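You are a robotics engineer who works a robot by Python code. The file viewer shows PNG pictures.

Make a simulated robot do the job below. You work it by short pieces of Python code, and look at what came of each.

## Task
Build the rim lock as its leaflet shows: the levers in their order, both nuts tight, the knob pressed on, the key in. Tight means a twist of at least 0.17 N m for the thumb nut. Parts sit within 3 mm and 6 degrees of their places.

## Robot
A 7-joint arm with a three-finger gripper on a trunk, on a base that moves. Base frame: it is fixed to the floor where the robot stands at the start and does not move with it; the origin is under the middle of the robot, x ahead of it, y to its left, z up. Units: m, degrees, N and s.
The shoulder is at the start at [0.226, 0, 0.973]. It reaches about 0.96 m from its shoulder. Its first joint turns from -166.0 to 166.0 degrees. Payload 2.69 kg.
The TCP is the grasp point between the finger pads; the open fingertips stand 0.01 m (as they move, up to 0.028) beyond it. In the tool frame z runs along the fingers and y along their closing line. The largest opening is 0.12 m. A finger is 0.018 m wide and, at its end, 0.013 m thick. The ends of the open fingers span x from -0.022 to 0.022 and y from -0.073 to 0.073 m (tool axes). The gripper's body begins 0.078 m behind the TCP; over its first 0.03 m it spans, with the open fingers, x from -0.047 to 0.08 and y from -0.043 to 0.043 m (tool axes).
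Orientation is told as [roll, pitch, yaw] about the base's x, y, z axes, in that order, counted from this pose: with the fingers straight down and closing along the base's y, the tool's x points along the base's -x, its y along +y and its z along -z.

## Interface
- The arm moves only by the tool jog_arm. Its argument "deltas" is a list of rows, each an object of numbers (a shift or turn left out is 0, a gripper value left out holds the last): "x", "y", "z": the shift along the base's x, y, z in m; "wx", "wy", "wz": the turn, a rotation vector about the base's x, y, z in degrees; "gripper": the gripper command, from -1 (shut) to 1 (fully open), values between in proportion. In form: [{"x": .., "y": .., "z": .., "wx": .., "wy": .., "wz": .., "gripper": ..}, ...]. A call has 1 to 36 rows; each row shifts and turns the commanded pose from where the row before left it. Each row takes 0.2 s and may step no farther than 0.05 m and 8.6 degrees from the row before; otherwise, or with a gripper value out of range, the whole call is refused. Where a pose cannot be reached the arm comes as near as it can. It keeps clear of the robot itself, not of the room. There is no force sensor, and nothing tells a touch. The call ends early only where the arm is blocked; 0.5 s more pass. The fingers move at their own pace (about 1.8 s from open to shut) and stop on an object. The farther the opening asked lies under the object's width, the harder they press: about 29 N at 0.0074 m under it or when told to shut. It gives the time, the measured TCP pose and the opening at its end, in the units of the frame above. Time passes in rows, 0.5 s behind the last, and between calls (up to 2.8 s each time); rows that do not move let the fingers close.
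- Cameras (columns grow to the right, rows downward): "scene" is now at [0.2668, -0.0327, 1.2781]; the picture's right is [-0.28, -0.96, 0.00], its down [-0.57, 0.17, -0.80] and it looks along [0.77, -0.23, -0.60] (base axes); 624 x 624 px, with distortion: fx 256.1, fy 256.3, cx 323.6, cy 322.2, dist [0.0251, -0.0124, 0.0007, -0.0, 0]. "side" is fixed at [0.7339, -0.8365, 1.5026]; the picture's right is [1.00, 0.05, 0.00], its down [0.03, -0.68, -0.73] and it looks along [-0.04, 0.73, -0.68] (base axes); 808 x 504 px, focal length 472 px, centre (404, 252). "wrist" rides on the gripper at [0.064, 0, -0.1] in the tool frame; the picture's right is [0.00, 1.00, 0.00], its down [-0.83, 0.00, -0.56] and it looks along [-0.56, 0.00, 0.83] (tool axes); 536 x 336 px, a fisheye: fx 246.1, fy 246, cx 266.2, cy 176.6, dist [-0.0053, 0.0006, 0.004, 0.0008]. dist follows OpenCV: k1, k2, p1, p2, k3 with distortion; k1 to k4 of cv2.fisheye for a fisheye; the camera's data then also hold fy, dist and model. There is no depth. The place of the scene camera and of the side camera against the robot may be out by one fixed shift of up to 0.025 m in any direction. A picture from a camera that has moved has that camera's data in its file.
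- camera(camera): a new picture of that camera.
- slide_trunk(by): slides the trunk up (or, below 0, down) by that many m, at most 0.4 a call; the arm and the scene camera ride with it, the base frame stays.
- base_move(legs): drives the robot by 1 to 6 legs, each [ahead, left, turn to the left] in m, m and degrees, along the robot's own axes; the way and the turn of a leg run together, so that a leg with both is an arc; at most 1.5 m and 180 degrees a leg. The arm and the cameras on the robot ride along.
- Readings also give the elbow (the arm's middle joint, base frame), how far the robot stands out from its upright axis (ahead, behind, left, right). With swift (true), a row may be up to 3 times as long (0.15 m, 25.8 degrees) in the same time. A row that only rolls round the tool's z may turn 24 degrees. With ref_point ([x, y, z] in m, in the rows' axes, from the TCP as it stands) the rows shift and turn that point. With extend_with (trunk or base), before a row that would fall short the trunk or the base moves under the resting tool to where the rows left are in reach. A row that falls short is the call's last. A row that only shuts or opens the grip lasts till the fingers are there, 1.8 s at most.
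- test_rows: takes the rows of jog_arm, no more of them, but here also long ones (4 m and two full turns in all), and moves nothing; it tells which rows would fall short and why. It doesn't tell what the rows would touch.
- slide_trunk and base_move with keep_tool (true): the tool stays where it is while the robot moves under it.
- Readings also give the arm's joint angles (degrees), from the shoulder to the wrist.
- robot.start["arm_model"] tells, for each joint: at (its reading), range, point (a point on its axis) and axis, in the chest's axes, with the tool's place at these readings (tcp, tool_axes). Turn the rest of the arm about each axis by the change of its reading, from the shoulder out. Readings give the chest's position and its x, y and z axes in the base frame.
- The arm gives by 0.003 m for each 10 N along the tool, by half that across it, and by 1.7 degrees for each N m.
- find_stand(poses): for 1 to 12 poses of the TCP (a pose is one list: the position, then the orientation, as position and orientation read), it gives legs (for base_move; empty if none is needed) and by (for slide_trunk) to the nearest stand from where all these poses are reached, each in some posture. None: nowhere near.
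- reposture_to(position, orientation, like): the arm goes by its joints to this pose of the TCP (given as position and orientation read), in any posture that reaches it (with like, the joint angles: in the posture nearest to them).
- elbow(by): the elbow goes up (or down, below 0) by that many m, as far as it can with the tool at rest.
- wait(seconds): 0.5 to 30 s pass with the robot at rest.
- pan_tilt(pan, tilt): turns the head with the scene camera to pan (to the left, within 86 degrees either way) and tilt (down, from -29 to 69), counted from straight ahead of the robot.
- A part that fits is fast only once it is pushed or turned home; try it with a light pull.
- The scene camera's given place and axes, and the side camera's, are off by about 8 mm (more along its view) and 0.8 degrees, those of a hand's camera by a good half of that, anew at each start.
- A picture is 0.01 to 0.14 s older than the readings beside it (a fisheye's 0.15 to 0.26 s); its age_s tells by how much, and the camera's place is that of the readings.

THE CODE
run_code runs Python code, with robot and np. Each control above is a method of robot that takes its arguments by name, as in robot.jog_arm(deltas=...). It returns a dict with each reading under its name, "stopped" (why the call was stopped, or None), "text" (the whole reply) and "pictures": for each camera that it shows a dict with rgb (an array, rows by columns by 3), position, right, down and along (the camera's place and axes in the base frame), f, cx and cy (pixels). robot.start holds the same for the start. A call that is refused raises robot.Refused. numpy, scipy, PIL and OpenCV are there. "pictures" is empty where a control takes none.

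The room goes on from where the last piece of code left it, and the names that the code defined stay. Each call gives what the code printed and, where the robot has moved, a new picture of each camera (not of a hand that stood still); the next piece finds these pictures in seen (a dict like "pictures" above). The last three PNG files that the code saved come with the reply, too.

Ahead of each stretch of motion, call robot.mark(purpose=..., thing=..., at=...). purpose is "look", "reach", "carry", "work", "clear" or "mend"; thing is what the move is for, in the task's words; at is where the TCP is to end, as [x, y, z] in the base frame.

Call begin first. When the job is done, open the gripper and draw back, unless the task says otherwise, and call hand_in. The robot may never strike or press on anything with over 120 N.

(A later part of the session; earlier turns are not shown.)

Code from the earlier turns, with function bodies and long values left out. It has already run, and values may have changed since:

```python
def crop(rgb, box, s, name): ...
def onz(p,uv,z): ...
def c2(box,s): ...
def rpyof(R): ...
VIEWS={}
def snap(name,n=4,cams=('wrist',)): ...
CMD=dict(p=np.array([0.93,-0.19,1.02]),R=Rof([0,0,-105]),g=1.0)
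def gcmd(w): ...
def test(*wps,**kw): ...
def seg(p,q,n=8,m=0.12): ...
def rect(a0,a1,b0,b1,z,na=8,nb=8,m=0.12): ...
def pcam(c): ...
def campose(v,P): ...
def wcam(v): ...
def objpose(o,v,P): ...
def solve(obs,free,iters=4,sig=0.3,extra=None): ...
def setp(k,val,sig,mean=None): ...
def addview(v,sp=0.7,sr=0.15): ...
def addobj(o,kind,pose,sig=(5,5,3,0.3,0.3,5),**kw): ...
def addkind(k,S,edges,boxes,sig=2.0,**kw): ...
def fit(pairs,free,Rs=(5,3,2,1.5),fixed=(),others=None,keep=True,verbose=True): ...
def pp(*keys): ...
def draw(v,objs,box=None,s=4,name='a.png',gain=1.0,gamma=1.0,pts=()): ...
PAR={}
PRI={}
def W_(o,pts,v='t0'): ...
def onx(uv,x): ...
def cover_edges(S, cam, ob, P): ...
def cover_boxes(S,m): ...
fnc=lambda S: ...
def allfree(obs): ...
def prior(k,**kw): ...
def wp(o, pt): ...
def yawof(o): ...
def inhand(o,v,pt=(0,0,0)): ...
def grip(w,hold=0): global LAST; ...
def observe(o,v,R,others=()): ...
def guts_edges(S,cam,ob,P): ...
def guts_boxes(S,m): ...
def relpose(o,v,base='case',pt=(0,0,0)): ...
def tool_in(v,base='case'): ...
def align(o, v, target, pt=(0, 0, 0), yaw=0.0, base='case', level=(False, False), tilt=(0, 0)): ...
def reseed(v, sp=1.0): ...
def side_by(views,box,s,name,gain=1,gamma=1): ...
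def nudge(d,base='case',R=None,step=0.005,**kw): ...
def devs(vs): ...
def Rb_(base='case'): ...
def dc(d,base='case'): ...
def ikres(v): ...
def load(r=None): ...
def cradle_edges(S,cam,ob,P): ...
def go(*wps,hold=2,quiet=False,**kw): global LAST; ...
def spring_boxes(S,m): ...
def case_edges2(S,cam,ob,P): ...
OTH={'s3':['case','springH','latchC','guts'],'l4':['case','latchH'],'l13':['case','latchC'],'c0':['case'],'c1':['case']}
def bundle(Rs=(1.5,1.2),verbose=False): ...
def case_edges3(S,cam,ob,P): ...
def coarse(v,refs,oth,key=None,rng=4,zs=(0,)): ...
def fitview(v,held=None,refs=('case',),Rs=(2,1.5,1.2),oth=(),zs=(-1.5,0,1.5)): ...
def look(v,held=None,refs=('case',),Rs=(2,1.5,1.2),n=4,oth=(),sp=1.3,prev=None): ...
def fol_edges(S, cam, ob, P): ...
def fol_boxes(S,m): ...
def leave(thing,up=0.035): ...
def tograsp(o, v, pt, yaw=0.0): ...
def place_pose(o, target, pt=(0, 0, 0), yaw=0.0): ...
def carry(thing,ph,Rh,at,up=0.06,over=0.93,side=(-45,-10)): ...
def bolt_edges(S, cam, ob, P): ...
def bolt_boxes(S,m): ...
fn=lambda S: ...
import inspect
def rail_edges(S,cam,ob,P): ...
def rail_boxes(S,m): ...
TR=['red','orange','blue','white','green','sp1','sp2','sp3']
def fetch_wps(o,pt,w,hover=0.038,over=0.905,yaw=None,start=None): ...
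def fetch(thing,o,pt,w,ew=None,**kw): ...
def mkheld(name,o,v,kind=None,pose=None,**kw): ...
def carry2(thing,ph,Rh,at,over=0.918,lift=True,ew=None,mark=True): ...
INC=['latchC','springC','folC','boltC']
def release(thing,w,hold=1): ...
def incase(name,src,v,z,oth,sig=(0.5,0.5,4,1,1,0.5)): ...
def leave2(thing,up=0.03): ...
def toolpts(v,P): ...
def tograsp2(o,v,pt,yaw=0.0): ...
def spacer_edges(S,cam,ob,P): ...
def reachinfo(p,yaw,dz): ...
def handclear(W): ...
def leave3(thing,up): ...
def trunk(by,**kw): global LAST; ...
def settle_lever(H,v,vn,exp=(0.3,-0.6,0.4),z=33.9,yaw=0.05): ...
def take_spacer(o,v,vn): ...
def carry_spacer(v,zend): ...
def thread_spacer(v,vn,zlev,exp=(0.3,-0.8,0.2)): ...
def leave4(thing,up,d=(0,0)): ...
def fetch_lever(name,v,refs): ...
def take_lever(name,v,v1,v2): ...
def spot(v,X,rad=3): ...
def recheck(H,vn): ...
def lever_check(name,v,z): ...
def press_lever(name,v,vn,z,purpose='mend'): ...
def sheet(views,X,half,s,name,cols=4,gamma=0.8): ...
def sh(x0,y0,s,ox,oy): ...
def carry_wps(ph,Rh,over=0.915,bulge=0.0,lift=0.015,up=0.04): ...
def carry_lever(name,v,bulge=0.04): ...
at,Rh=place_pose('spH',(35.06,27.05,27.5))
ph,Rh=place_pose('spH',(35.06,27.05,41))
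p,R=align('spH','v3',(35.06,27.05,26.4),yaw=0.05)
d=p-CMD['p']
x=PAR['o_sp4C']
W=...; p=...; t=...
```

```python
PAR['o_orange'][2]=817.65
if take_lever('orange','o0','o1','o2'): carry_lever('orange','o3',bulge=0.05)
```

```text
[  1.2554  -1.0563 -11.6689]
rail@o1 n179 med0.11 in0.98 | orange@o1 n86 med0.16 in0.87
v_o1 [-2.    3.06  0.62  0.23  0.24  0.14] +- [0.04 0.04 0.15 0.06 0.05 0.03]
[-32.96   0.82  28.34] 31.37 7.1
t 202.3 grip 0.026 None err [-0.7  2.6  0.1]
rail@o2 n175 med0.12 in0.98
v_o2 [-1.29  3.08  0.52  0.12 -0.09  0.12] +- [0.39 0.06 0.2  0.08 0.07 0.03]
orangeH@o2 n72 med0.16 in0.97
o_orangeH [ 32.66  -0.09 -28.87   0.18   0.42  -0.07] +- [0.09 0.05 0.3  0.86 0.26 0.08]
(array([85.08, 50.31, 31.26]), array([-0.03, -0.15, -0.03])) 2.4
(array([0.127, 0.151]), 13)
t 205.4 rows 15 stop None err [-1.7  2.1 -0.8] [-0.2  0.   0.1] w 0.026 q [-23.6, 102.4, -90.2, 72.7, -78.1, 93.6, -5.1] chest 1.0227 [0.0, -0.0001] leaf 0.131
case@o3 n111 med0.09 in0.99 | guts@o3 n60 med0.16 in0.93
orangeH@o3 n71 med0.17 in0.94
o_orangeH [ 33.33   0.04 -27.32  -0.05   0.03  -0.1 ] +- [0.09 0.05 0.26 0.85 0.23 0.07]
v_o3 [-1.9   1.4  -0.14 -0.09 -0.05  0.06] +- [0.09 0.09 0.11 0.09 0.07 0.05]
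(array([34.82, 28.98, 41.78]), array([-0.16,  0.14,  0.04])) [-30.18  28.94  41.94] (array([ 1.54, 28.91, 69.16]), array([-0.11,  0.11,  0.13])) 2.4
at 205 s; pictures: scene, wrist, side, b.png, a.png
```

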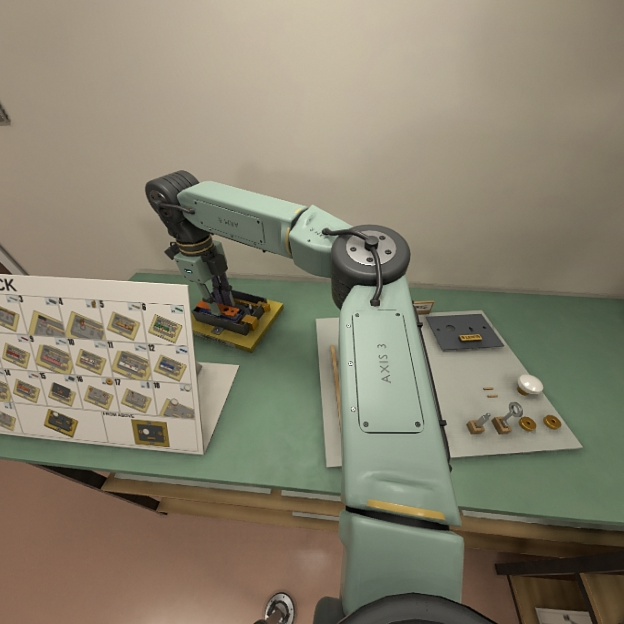

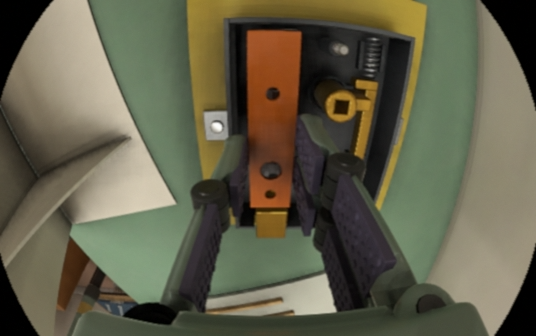

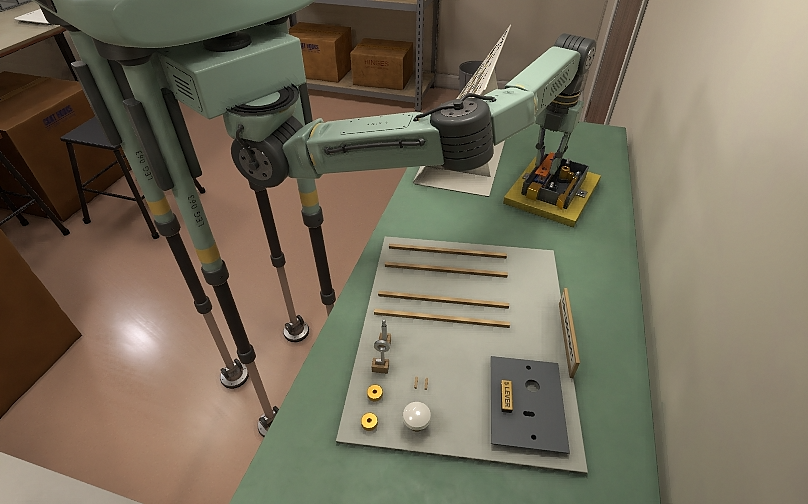

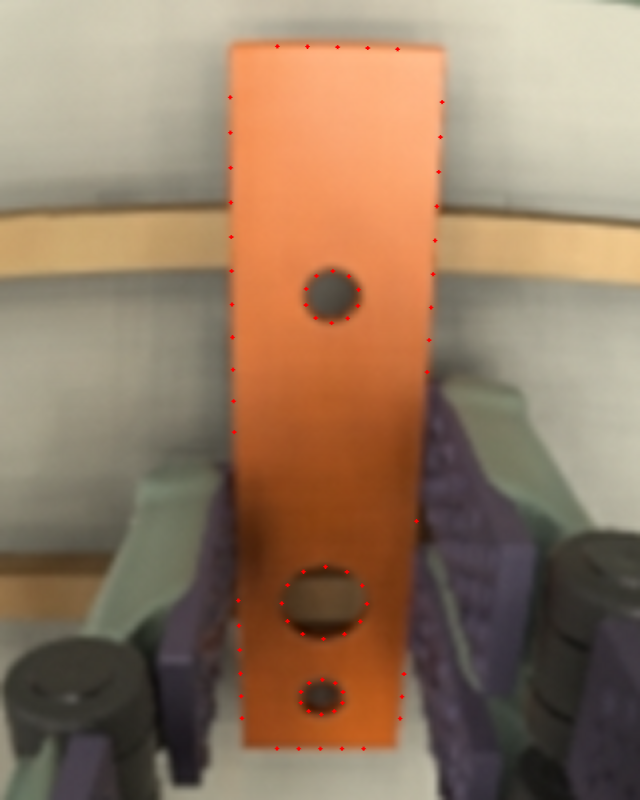

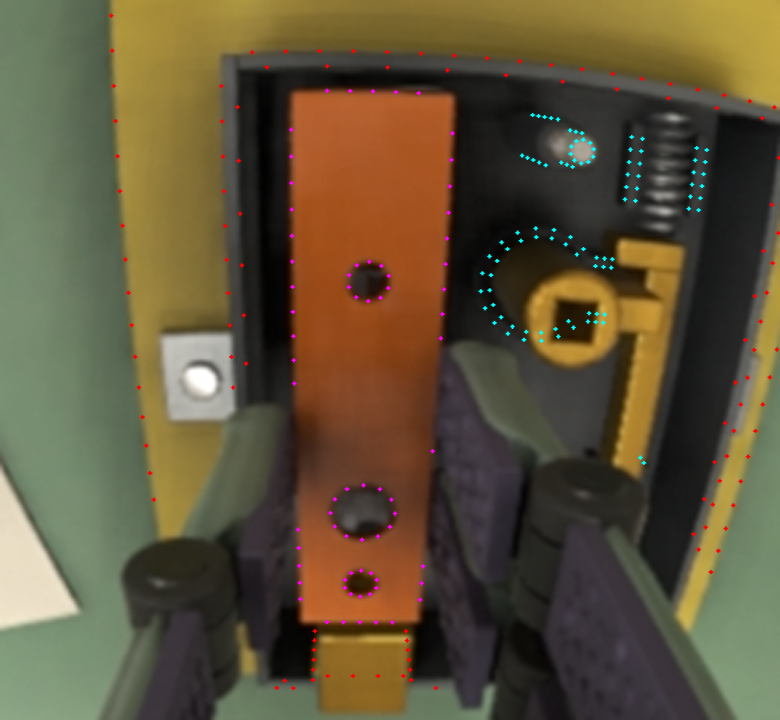

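```python
e=settle_lever('orangeH','o3','o4',exp=(0.6,-0.7,-0.5),z=33.3); print(e)
```

```text
[ 1.2123 -0.0205 -7.9768]
t 206.3 rows 4 stop None err [-1.7  2.3 -1. ] [-0.2  0.   0.1] w 0.026 q [-23.7, 101.7, -90.7, 72.6, -78.6, 93.0, -5.2] chest 1.0227 [0.0, 0.0] leaf 0.131
case@o4 n110 med0.12 in0.95 | guts@o4 n56 med0.16 in0.96
orangeH@o4 n72 med0.17 in0.92
o_orangeH [ 33.67   0.02 -27.16  -0.04   0.19  -0.1 ] +- [0.09 0.04 0.25 0.85 0.23 0.07]
v_o4 [-1.43  1.47 -1.73 -0.19  0.06  0.02] +- [0.08 0.09 0.1  0.08 0.07 0.05]
[35.95 27.5  32.3 ] [-29.05  27.49  32.79] (array([ 2.39, 27.45, 59.59]), array([-0.06,  0.24,  0.11])) 2.4
1.0410091258005378
at 206 s; pictures: scene, wrist, side, b.png
```

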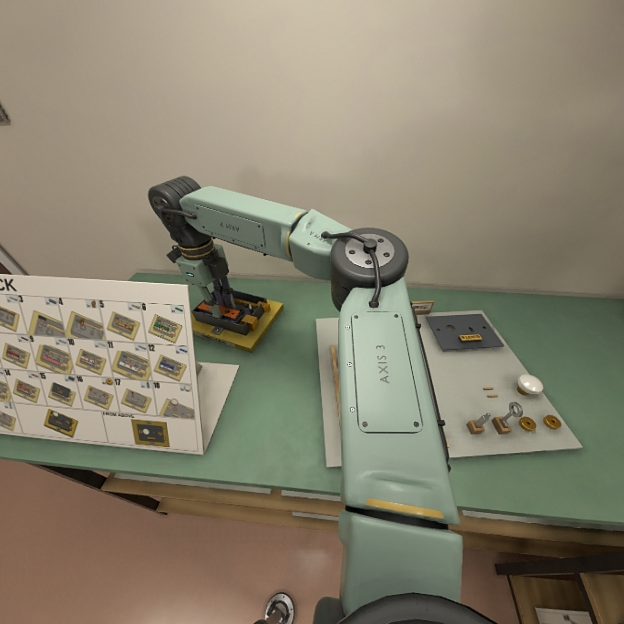

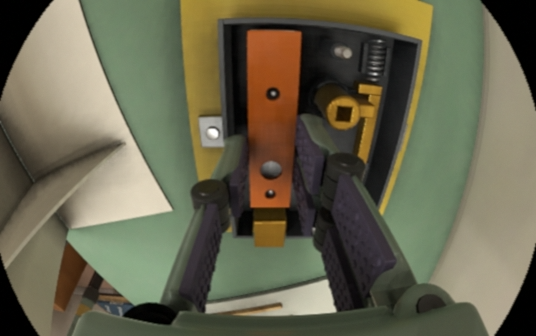

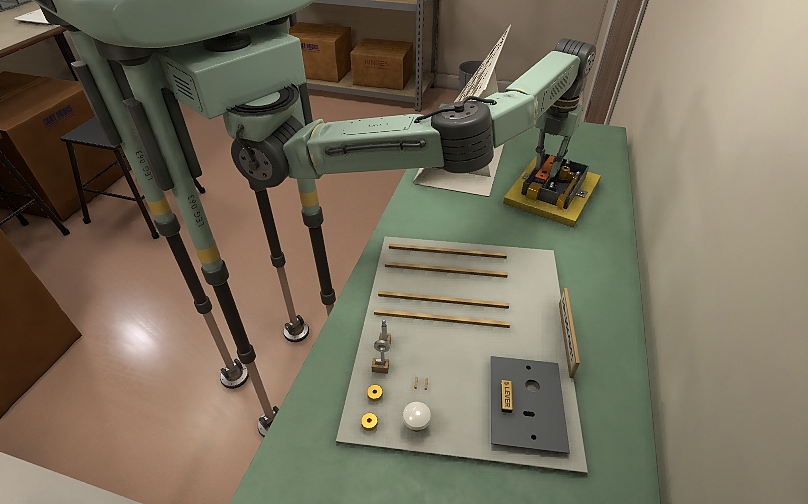

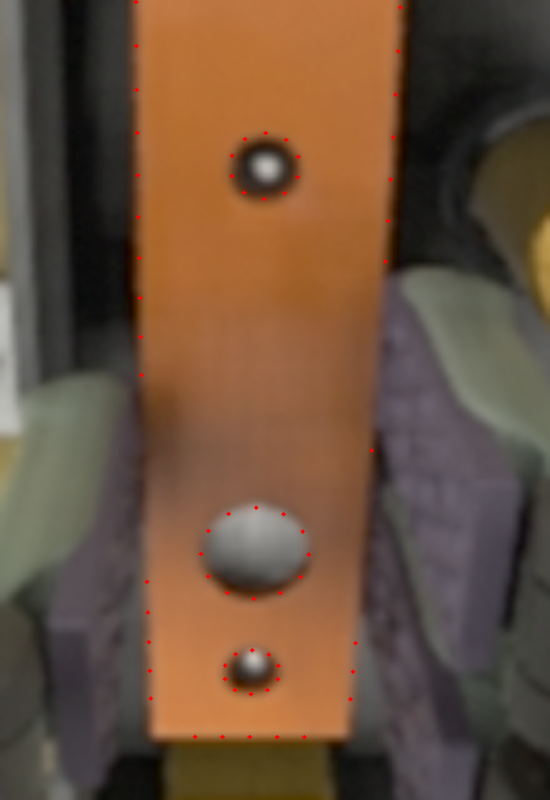

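```python
release('orange lever',0.0295)
lever_check('orange','o5',26.0)
snap('o5',4,('side','scene'))
```

```text
t 206.9 grip 0.0295 None err [-1.6  2.1 -0.6]
case@o5 n111 med0.09 in0.99 | guts@o5 n66 med0.13 in0.97
v_o5 [-1.19  1.32 -1.   -0.15  0.01  0.02] +- [0.07 0.07 0.08 0.07 0.06 0.05]
orangeC@o5 n86 med0.18 in0.87
o_orangeC [35.9  27.68 28.11 -0.05 -0.26  0.42] +- [0.08 0.05 0.32 0.89 0.29 0.06]
[35.9  27.68 28.11] [-29.1   27.2   27.82] (array([ 2.37, 27.17, 60.32]), array([-0.08,  0.19,  0.11])) 2.4
orangeC@o5 n86 med0.18 in0.86
o_orangeC [35.88 27.73 28.18 -2.51 -0.4   0.42] +- [0.08 0.06 0.33 2.04 0.31 0.06]
orangeC@o5 n86 med0.18 in0.86
o_orangeC [35.9  27.65 28.27  1.25 -0.4   0.43] +- [0.08 0.05 0.36 1.85 0.33 0.07]
orangeC@o5 n86 med0.18 in0.87
o_orangeC [35.9  27.69 28.14 -0.48 -0.32  0.42] +- [0.08 0.06 0.33 2.05 0.3  0.06]
at 207 s; pictures: scene, wrist, side, a.png
```

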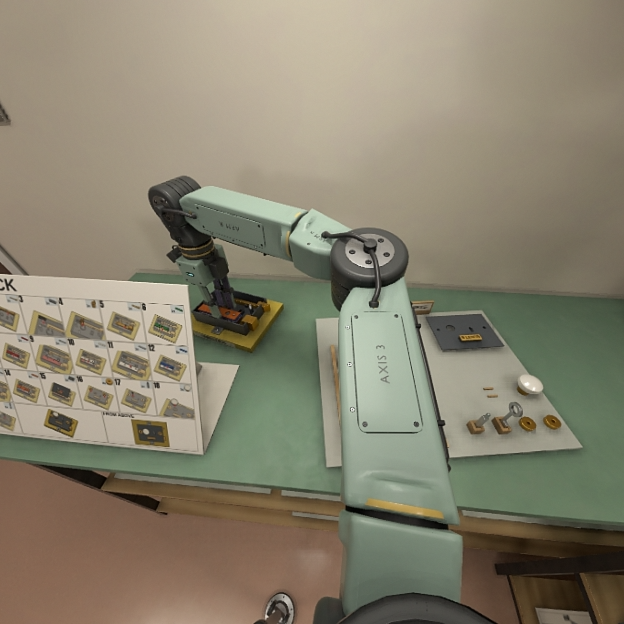

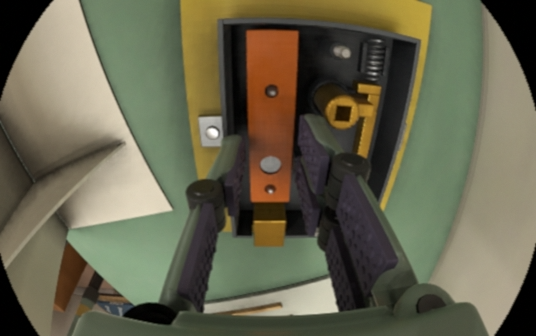

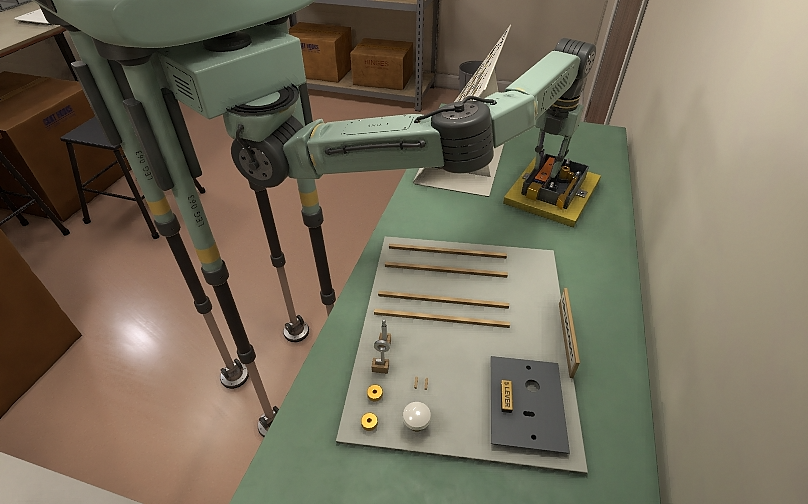

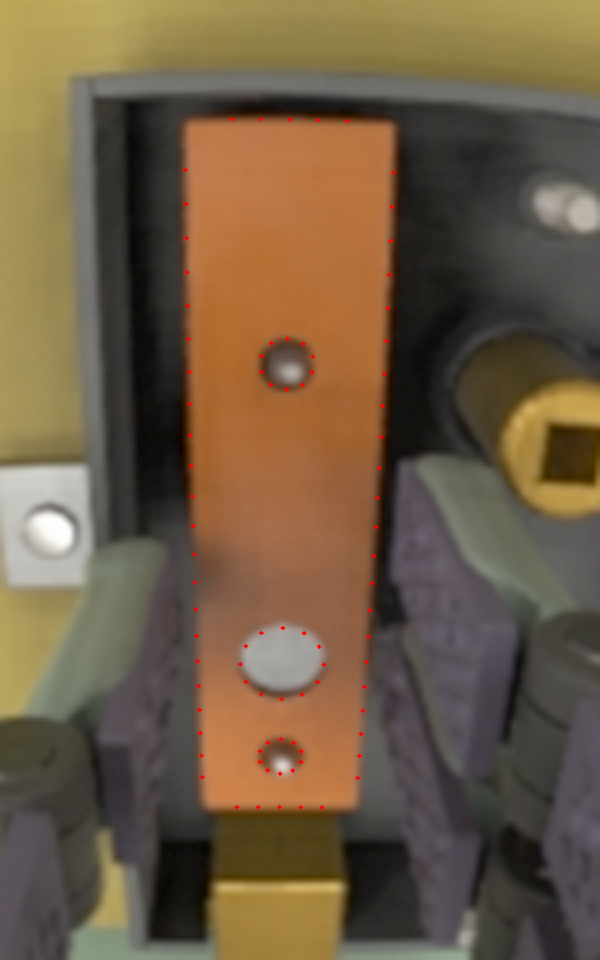

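```python
setp('o_orangeC',(35.8,27.6,27.0,0,0,0.4),(0.3,0.3,0.5,0.2,0.2,0.3)); INC.append('orangeC')
pp('s_cover','o_cover')
leave2('orange lever',0.03)
W,p=fetch_wps('cover',(0.2,32.1,0),0.027,hover=0.050,over=0.905); print(p,handclear(W)); t=test(*W,(p+[0,0,0.03],None,None,0.01))
if 'every row' in t['text']:
    robot.mark(purpose='reach',thing='cover',at=[float(v) for v in p+[0,0,0.031]]); go(*W)
    look('cv0',None,('cover','rail'),oth=(),sp=1.5)
    fit([('cover','cv0')],['o_cover'],Rs=(2,1.2),others=OTH); pp('o_cover')
    print(tool_in('cv0','cover'),load())
    draw('cv0',['rail','cover'],box=(60,0,500,336),s=2.5,name='a.png')
```

```text
s_cover {'L': 75.01, 'W': 54.97, 't': 3.59, 'h1': 60.18, 'h2': -58.13, 'hy': -6.15, 'r': 3.44, 'fa': 27.09, 'fy': -10.1, 'R': 10.82, 'la0': -24.52, 'la1': 24.99, 'lb0': 24.17, 'lb1': 40.06, 'lh': 10.48}
o_cover [ 923.17 -446.8   817.85    0.01    0.03   85.69] +- [0.41 0.41 0.39 0.1  0.08 0.08]
[ 0.8912 -0.4462  0.8194] (array([0.198, 0.178]), 16)
every row is in reach
t 211.5 rows 18 stop None err [-2.4  1.9 -1.7] [-0.2  0.1  0. ] w 0.0268 q [44.6, 94.2, -83.0, 86.7, -86.4, 97.4, -83.7] chest 1.0261 [0.0001, 0.0] leaf 0.375
cover@cv0 n96 med0.14 in0.90
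v_cv0 [-1.66  2.24 -1.07 -0.15  0.07  0.17] +- [0.12 0.15 0.17 0.12 0.12 0.08]
cover@cv0 n96 med0.14 in0.91
o_cover [ 923.16 -446.82  817.88    0.03   -0.04   85.67] +- [0.06 0.06 0.12 0.11 0.1  0.09]
(array([ 0.36, 33.79, 50.39]), array([0.03, 0.2 , 0.18])) -0.0
at 212 s; pictures: scene, wrist, side, a.png
```

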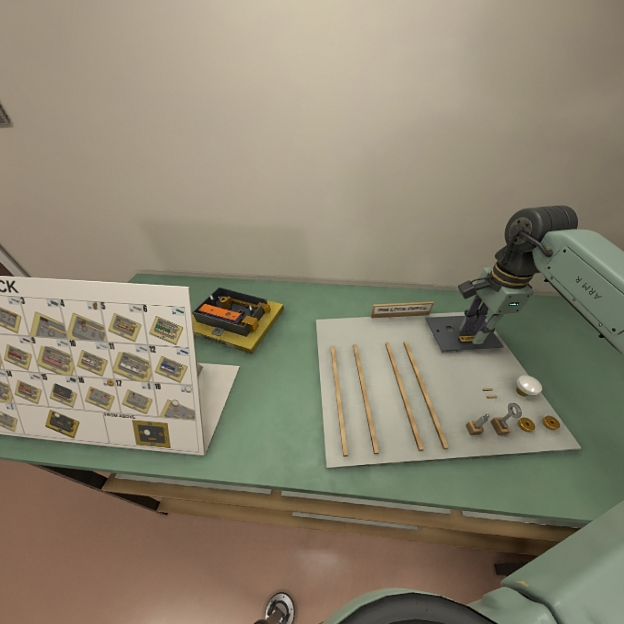

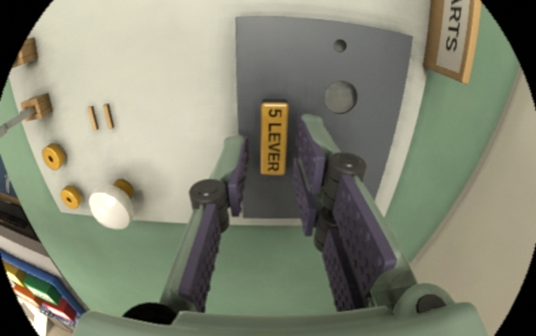

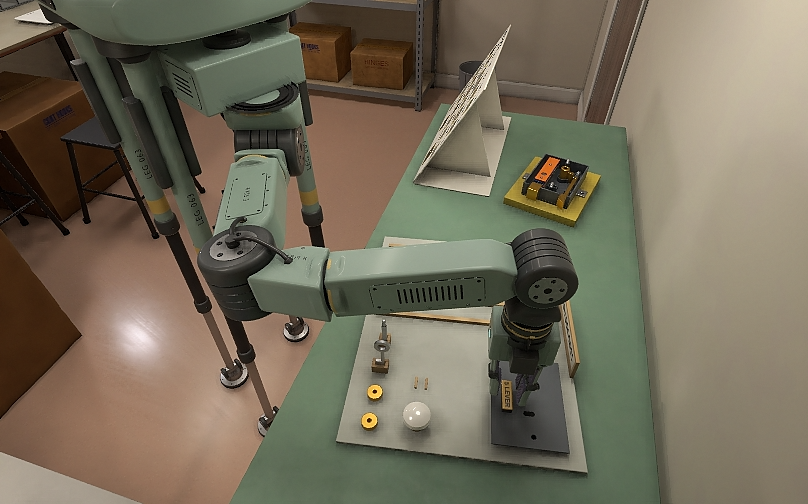

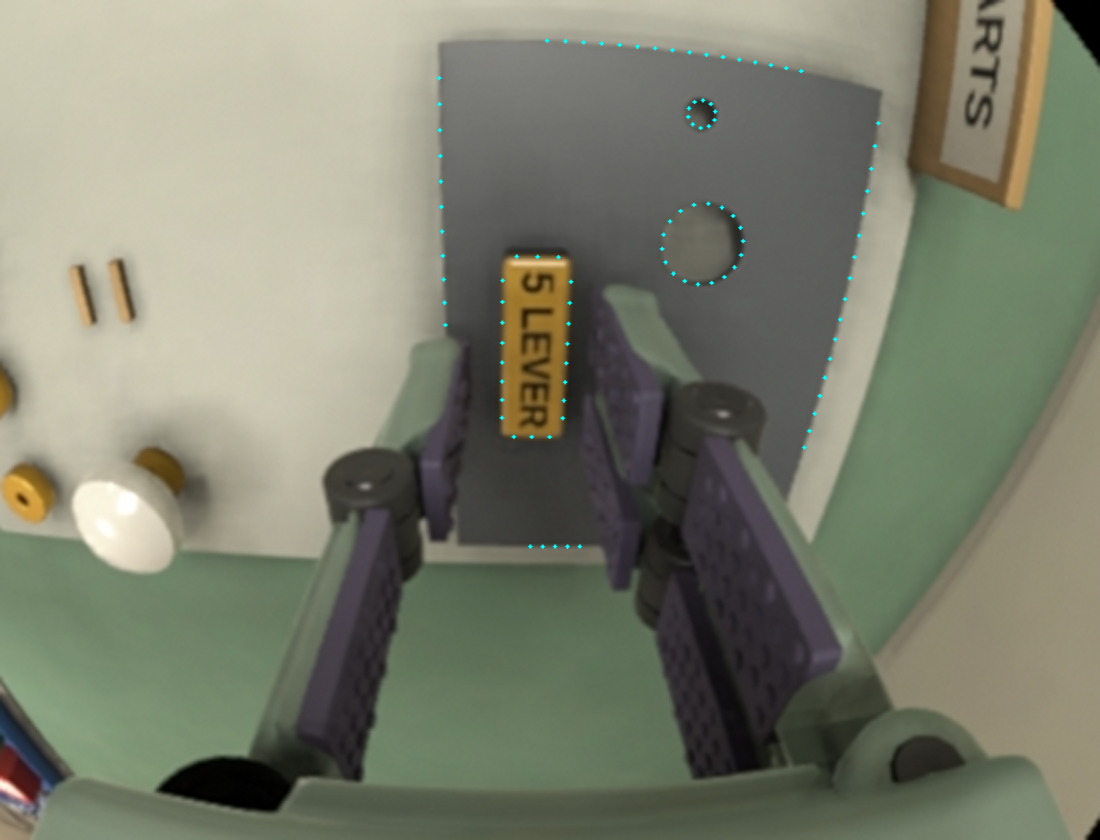

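```python
snap('cv0',4,('side','scene'))
p,R=tograsp2('cover','cv0',(0.2,32.1,31.0)); print((p-CMD['p'])*1000)
go((p,R,None,0.008),hold=1,quiet=True); grip(0.006,hold=1)
snap('cv1'); addview('cv1',0.8,0.2); fitview('cv1',None,('cover',)); print(tool_in('cv1','cover'),load())
mkheld('coverH','cover','cv1',sig=(2,2,1,3,2,2))
at,Rh=place_pose('coverH',(0,0,33.7))
robot.mark(purpose='carry',thing='cover',at=[float(x) for x in at])
go((CMD['p']+[0,0,0.022],None,None,0.008))
snap('cv2'); addview('cv2',1,0.2); fit([('coverH','cv2')],['o_coverH'],Rs=(4,2.5,1.5,1.2),others={'cv2':[]},keep=False); pp('o_coverH')
draw('cv2',['coverH'],box=(60,0,500,336),s=2.5,name='a.png'); snap('cv2',4,('side','scene'))
crop(VIEWS['cv2_scene']['rgb'],(410,290,530,380),8,'b.png')
```

```text
[  1.6603  -0.2751 -19.3874]
t 213.4 grip 0.016 None err [-2.4  1.4 -0.6]
cover@cv1 n83 med0.11 in0.92
v_cv1 [-1.68  1.87 -1.47 -0.11  0.01  0.13] +- [0.11 0.1  0.13 0.1  0.12 0.08]
(array([-0.17, 32.09, 30.61]), array([-0.03,  0.16, -0.03])) 2.4
coverH@cv1 n84 med0.14 in0.92
o_coverH [  0.26 -32.09 -30.57   0.16  -0.25   0.01] +- [0.05 0.08 0.1  0.14 0.12 0.09]
t 214.5 rows 5 stop None err [-2.   1.5 -2. ] [0.  0.3 0.1] w 0.016 q [44.2, 94.5, -83.0, 86.2, -86.0, 97.5, -83.9] chest 1.0261 [0.0002, -0.0002] leaf 0.375
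coverH@cv2 n86 med0.10 in0.91
o_coverH [  0.24 -32.06 -30.63   0.23  -0.26  -0.02] +- [0.05 0.08 0.11 0.14 0.11 0.09]
at 215 s; pictures: scene, wrist, side, a.png, b.png
```

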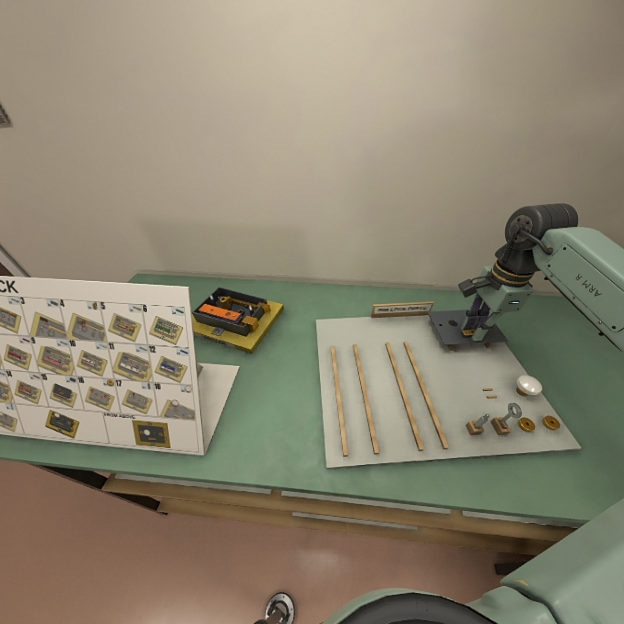

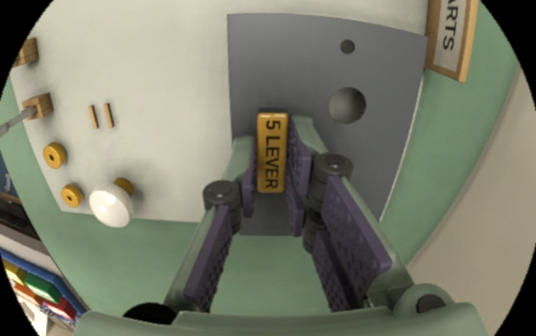

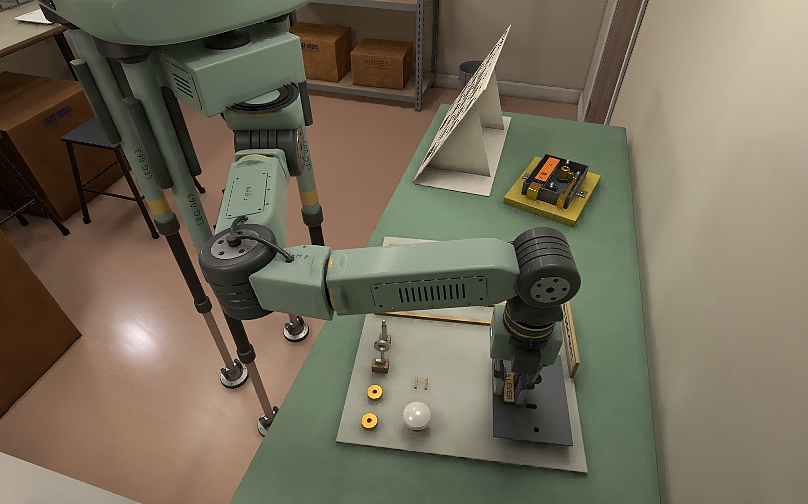

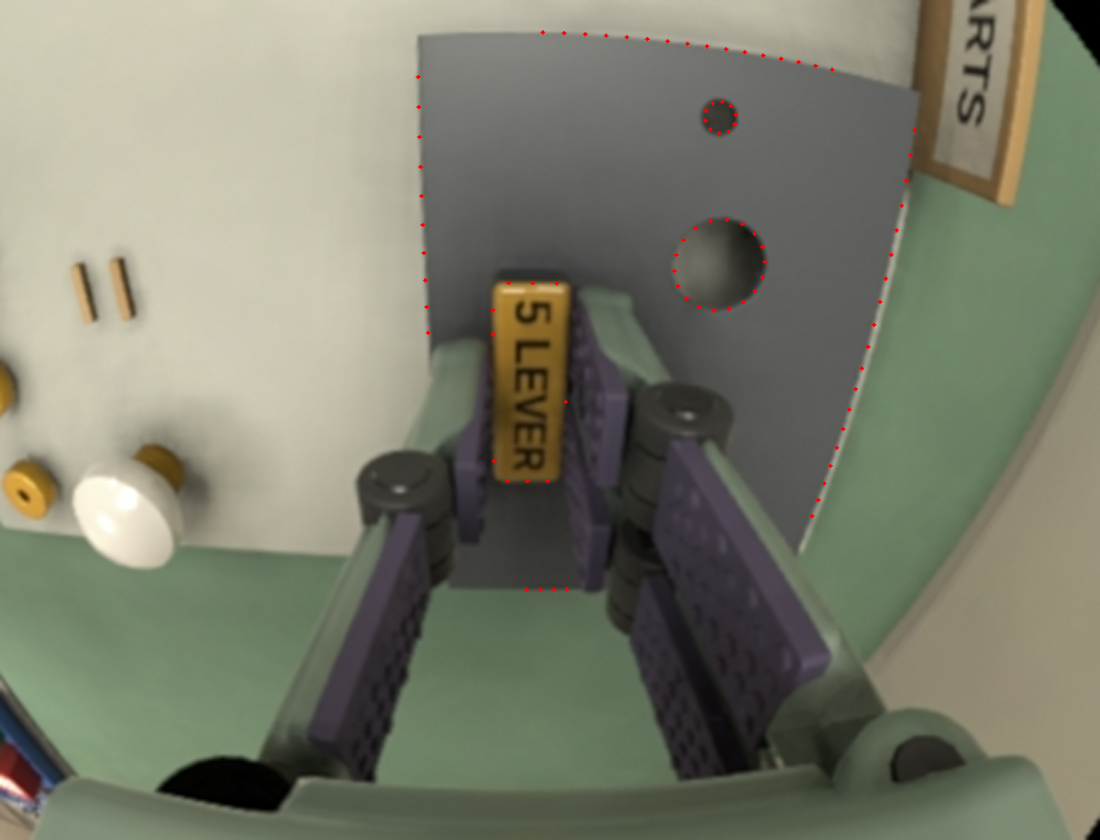

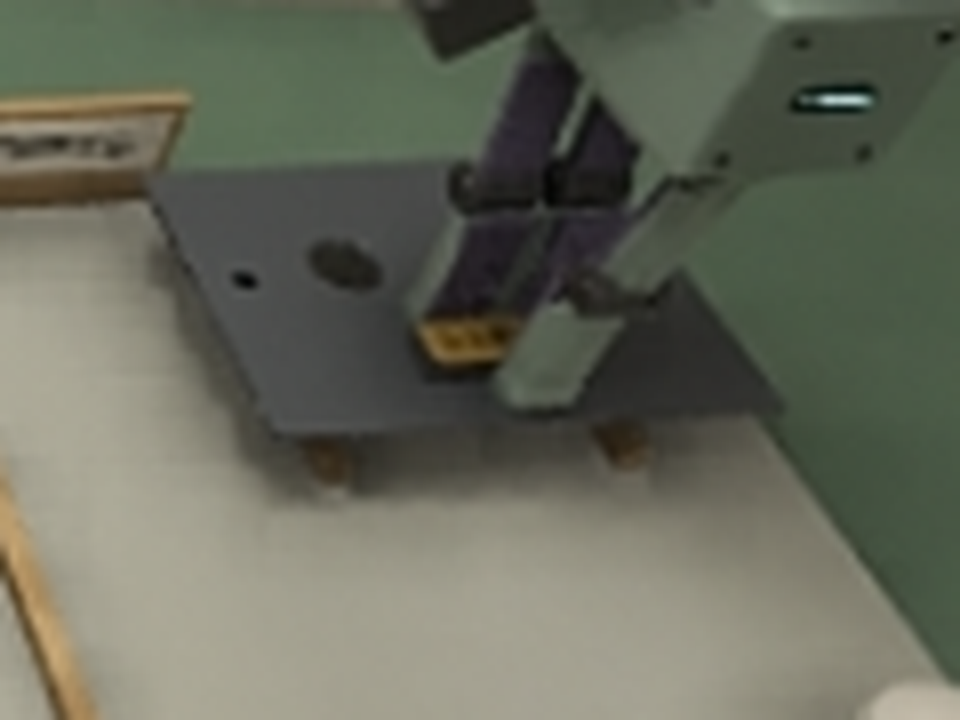

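```python
ph,Rh=place_pose('coverH',(0,0,51)); W=carry_wps(ph,Rh,over=0.925,lift=0,up=0.04); print(ph,handclear(W)); t=test(*W)
if 'every row' in t['text']:
    go(*W)
    look('cv3','coverH',('case',),oth=INC,sp=1.5)
    print(relpose('coverH','cv3'),[relpose('coverH','cv3',pt=q)[0] for q in ((60.18,-6.15,0),(-58.13,-6.15,0))],tool_in('cv3'),load())
    draw('cv3',['case','coverH'],box=(110,0,500,300),s=3,name='a.png')
```

```text
[1.0389 0.1399 0.9052] (array([0.191, 0.173]), 17)
every row is in reach
t 218.4 rows 19 stop None err [-2.8  2.6 -2.9] [-0.3 -0.1  0.2] w 0.016 q [-23.0, 103.3, -89.7, 74.2, -77.5, 93.9, -4.1] chest 1.0243 [0.0002, 0.0] leaf 0.13
case@cv3 n19 med0.07 in1.00
coverH@cv3 n87 med0.09 in0.89
o_coverH [  0.27 -32.06 -30.64  -0.1   -0.11   0.05] +- [0.07 0.08 0.13 0.17 0.13 0.1 ]
v_cv3 [-2.25  1.25 -1.75  0.04  0.13  0.13] +- [0.81 1.32 0.45 0.19 0.19 0.11]
(array([-1.1 ,  2.11, 49.56]), array([ 0.01, -0.03,  0.2 ])) [array([59.1 , -3.83, 49.59]), array([-59.21,  -4.25,  49.53])] (array([-1.41, 34.11, 80.26]), array([0.11, 0.08, 0.15])) -2.4
at 218 s; pictures: scene, wrist, side, a.png
```

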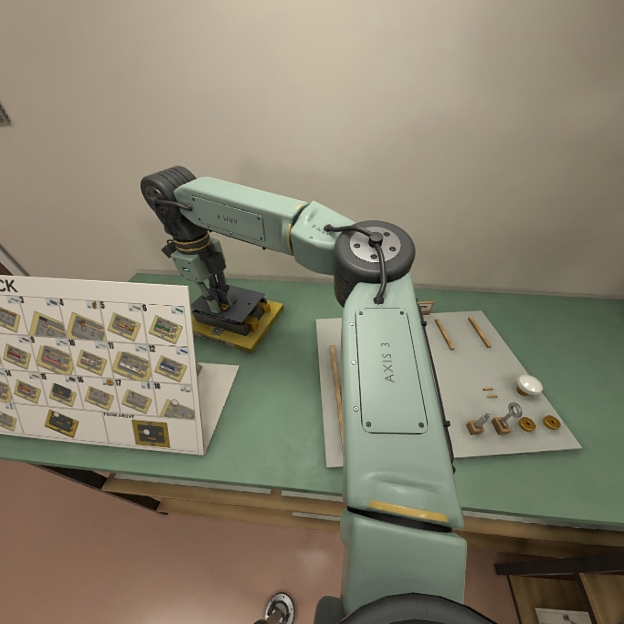

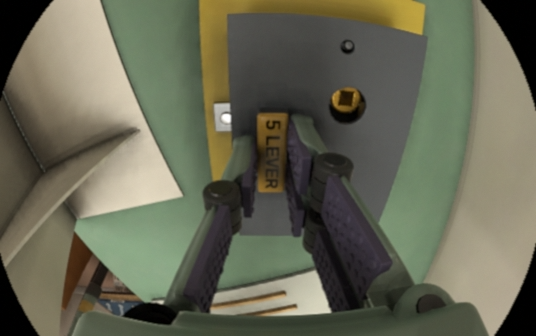

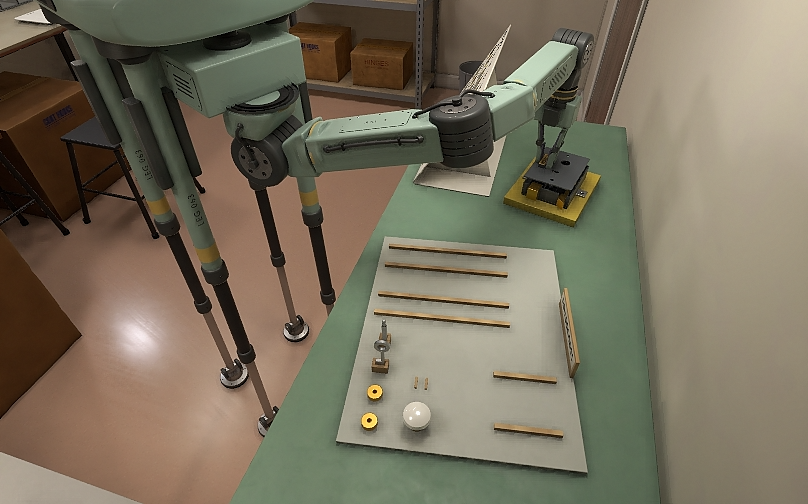

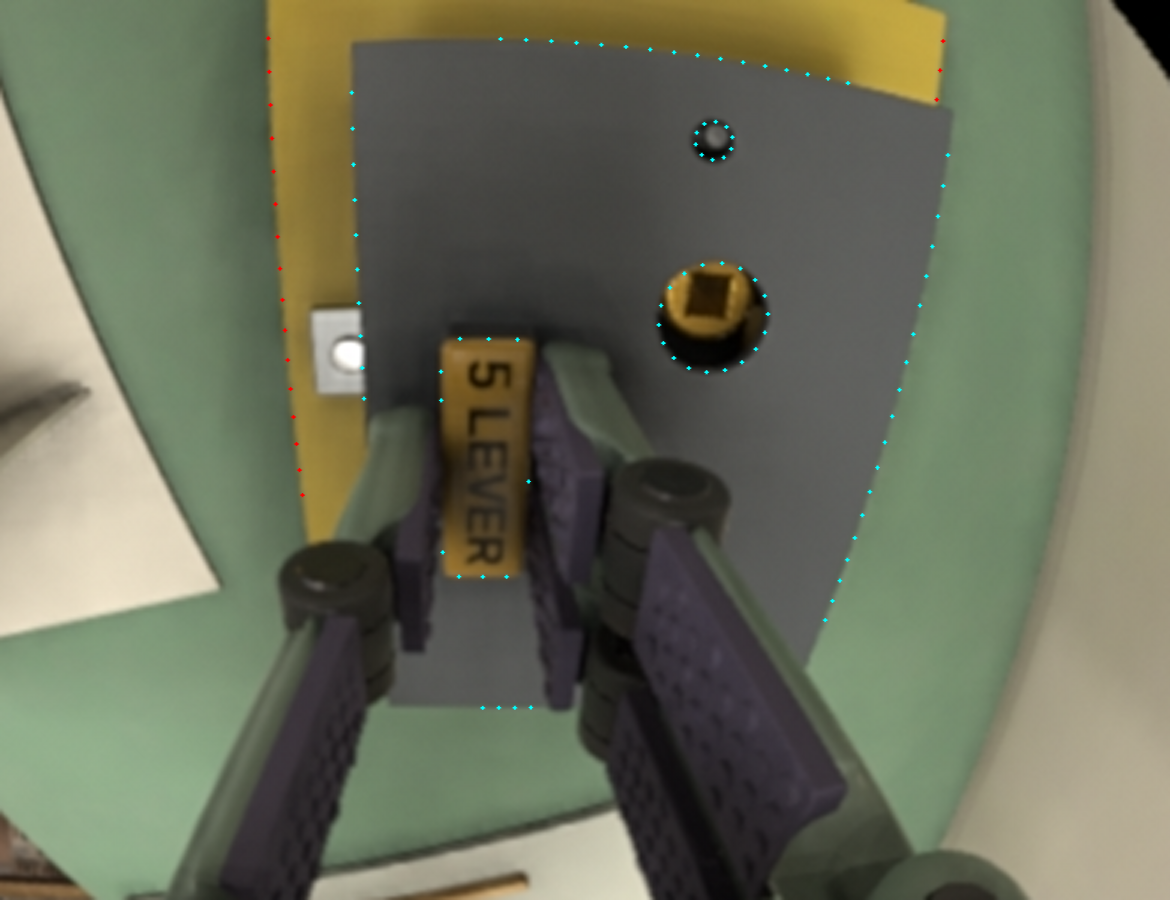

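```python
def casept(v,uv,z):
    t,R=objpose('case',v,PAR); X=onz(wcam(v),np.array(uv,float),(t[2]+z)/1000)[0]*1000; return (R.T@(X-t)).round(1)
g=c2((150,0),4)
for q in ((205,465),(210,582),(297,583),(258,528)): print(casept('g4',g(*q),-1))
pp('s_case')
def lug_edges(S,cam,ob,P):
    a0,a1,y1,z=S['a0'],S['a1'],S['y1'],S['z']
    return [seg((a0,y1,z),(a1,y1,z),8),seg((a0,y1-9,z),(a0,y1,z),5),seg((a1,y1-9,z),(a1,y1,z),5)]
addkind('lug',dict(a0=-10,a1=10,y1=73,z=-1),lug_edges,lambda S,m:[],sig=2.5)
addobj('lug','lug',np.zeros(6),(0,0,0,0,0,0),on='case')
vs=('g4','r4','r8','w7','o3','o5','v3','v5','b2','b5','b7')
fit([('lug',v) for v in vs],['s_lug'],Rs=(4,2.5,1.5,1.2),others={v:[] for v in vs},keep=False); pp('s_lug')
draw('o5',['lug'],box=(170,90,260,170),s=8,name='a.png')
def ftop_edges(S,cam,ob,P): q=S['q']; return rect(-q,q,-q,q,0,5,5,0.2)
addkind('ftop',dict(q=4.5),ftop_edges,lambda S,m:[],sig=0.5)
addobj('ftop','ftop',(27.3,-10.6,35.0,0,0,0),(1,1,1,0.1,0.1,3),on='case')
vs=('o3','o5','v3','v5','k3','u3','u4','w7')
fit([('ftop',v) for v in vs],['o_ftop','s_ftop'],Rs=(2.5,1.5,1.2),others={v:[] for v in vs},keep=False); pp('o_ftop','s_ftop')
```

```text
[11.5 76.4 -1. ]
[-12.   78.3  -1. ]
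[-12.6  61.5  -1. ]
[-1.2 67.9 -1. ]
s_case {'L': 74.99, 'W': 55.0, 'H': 29.97, 't': 2.83, 'g1': 40.32, 'g2': 14.03, 'g3': -28.99, 'g4': -47.47, 'ja0': -104.67, 'ja1': 105.07, 'jb0': -84.77, 'jb1': 84.7, 'jz': -4.04, 'jt': 19.32}
lug@g4 n14 med0.15 in0.93 | lug@r4 n14 med0.20 in1.00 | lug@r8 n13 med0.12 in0.92 | lug@w7 n13 med0.33 in0.62 | lug@o3 n12 med0.06 in1.00 | lug@o5 n11 med0.08 in1.00 | lug@v3 n14 med0.13 in1.00 | lug@v5 n13 med0.24 in0.92 | lug@b2 n15 med0.07 in0.93 | lug@b5 n13 med0.12 in1.00 | lug@b7 n13 med0.17 in1.00
s_lug {'a0': -11.74, 'a1': 11.08, 'y1': 72.84, 'z': -0.28}
ftop@o3 n20 med0.11 in1.00 | ftop@o5 n20 med0.08 in1.00 | ftop@v3 n20 med0.10 in1.00 | ftop@v5 n20 med0.12 in1.00 | ftop@k3 n20 med0.08 in1.00 | ftop@u3 n19 med0.27 in0.79 | ftop@u4 n19 med0.27 in0.84 | ftop@w7 n20 med0.09 in1.00
o_ftop [ 26.95 -10.69  35.12   0.02  -0.01  -0.42] +- [0.03 0.03 0.08 0.1  0.1  0.59]
s_ftop {'q': 4.31}
at 218 s; pictures: a.png
```

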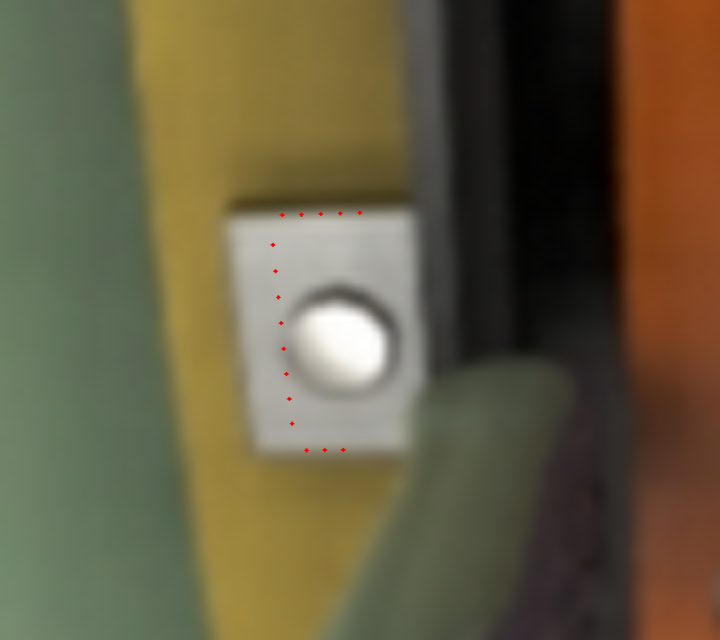

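```python
setp('s_lug',[-11.8,11.2,77.2,-0.3],[1,1,1,1])
vs=('g4','r4','r8','w7','o3','o5','v3','v5','b2','b5','b7')
fit([('lug',v) for v in vs],['s_lug'],Rs=(2,1.5,1.2),others={v:[] for v in vs},keep=False); pp('s_lug')
def look_cover(v,new=True,sp=1.0):
    if new: snap(v); addview(v,sp,0.2); PAR['v_'+v][:]=PAR['v_'+PREV[0]]; PRI['v_'+v][0][:3]=PAR['v_'+PREV[0]][:3]
    PREV[0]=v
    fit([('coverH',v)],['o_coverH'],Rs=(2.5,1.5,1.2),others={v:[]},keep=False)
    O1={v:['case','coverH']}; ob=None
    for R_ in (4,2.5,1.5,1.2):
        obs=[observe('case',v,R_,['case','coverH']),observe('lug',v,R_,[]),observe('ftop',v,R_,[])]; obs=[o for o in obs if o is not None]
        res=solve(obs,['v_'+v],iters=3,sig=0.5)
    print([(len(r),float(np.median(np.abs(r)).round(2))) for r in res]); pp('v_'+v,'o_coverH')
    print(relpose('coverH',v),[relpose('coverH',v,pt=q)[0] for q in ((60.18,-6.15,0),(-58.13,-6.15,0))],tool_in(v),load())
    cp,cR=campose(v,PAR); uv=pcam((W_('case',[(60.03,-6.02,42.3)],v)-cp)@cR)
    draw(v,['lug','ftop','coverH'],box=(190,0,440,200),s=4,name='a.png',gamma=0.7,pts=uv)
PREV=['cv3']; look_cover('cv3',new=False)
```

```text
lug@g4 n18 med0.12 in1.00 | lug@r4 n18 med0.16 in1.00 | lug@r8 n18 med0.09 in1.00 | lug@w7 n18 med0.12 in0.83 | lug@o3 n18 med0.04 in1.00 | lug@o5 n18 med0.08 in1.00 | lug@v3 n18 med0.14 in1.00 | lug@v5 n18 med0.08 in1.00 | lug@b2 n18 med0.07 in1.00 | lug@b5 n18 med0.18 in1.00 | lug@b7 n18 med0.17 in1.00
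s_lug {'a0': -11.72, 'a1': 11.03, 'y1': 76.69, 'z': -0.38}
coverH@cv3 n87 med0.09 in0.89
[(19, 0.09), (18, 0.09), (20, 0.3)]
v_cv3 [-2.55  1.56 -2.18  0.02  0.    0.03] +- [0.23 0.28 0.32 0.18 0.15 0.12]
o_coverH [  0.27 -32.06 -30.64  -0.1   -0.11   0.05] +- [0.07 0.08 0.13 0.17 0.13 0.1 ]
(array([-1.01,  2.45, 49.2 ]), array([-0.11, -0.08,  0.1 ])) [array([59.18, -3.6 , 49.3 ]), array([-59.13,  -3.8 ,  49.13])] (array([-1.29, 34.51, 79.84]), array([-0.  ,  0.03,  0.05])) -2.4
Traceback (most recent call last):
  File "code153", line 16, in <module>
    PREV=['cv3']; look_cover('cv3',new=False)
                  ~~~~~~~~~~^^^^^^^^^^^^^^^^^
  File "code153", line 15, in look_cover
    draw(v,['lug','ftop','coverH'],box=(190,0,440,200),s=4,name='a.png',gamma=0.7,pts=uv)
    ~~~~^^^^^^^^^^^^^^^^^^^^^^^^^^^^^^^^^^^^^^^^^^^^^^^^^^^^^^^^^^^^^^^^^^^^^^^^^^^^^^^^^
ValueError: operands could not be broadcast together with shapes (1,2) (3,)
at 218 s; pictures: none, as the robot has not moved
```

```python
src=inspect.getsource(look_cover).replace("pts=uv)","pts=W_('case',[(60.03,-6.02,42.3)],v))"); exec(src)
p,R=align('coverH','cv3',(-0.08,0.1,46.2),yaw=0.0); p=p-np.array([0.5,-0.4,0.0])/1000; print((p-CMD['p'])*1000)
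go((p,R,None,0.005))
look_cover('cv4')
```

```text
[ 2.0314  0.1183 -3.0044]
t 219.1 rows 3 stop None err [-3.4  2.1 -1.4] [-0.1 -0.  -0.1] w 0.016 q [-23.2, 103.1, -89.9, 73.8, -77.6, 93.8, -4.0] chest 1.0243 [0.0001, 0.0] leaf 0.13
coverH@cv4 n87 med0.09 in0.89
[(20, 0.09), (18, 0.13), (20, 0.26)]
v_cv4 [-2.28  1.2  -1.39  0.01 -0.01 -0.18] +- [0.22 0.27 0.31 0.18 0.14 0.12]
o_coverH [  0.26 -32.08 -30.67  -0.09  -0.12   0.04] +- [0.06 0.08 0.13 0.16 0.14 0.1 ]
(array([-0.28,  0.29, 46.97]), array([-0.11, -0.09, -0.22])) [array([59.87, -6.09, 47.08]), array([-58.44,  -5.64,  46.89])] (array([-0.38, 32.39, 77.62]), array([-0.02,  0.03, -0.26])) -0.0
at 219 s; pictures: scene, wrist, side, a.png
```

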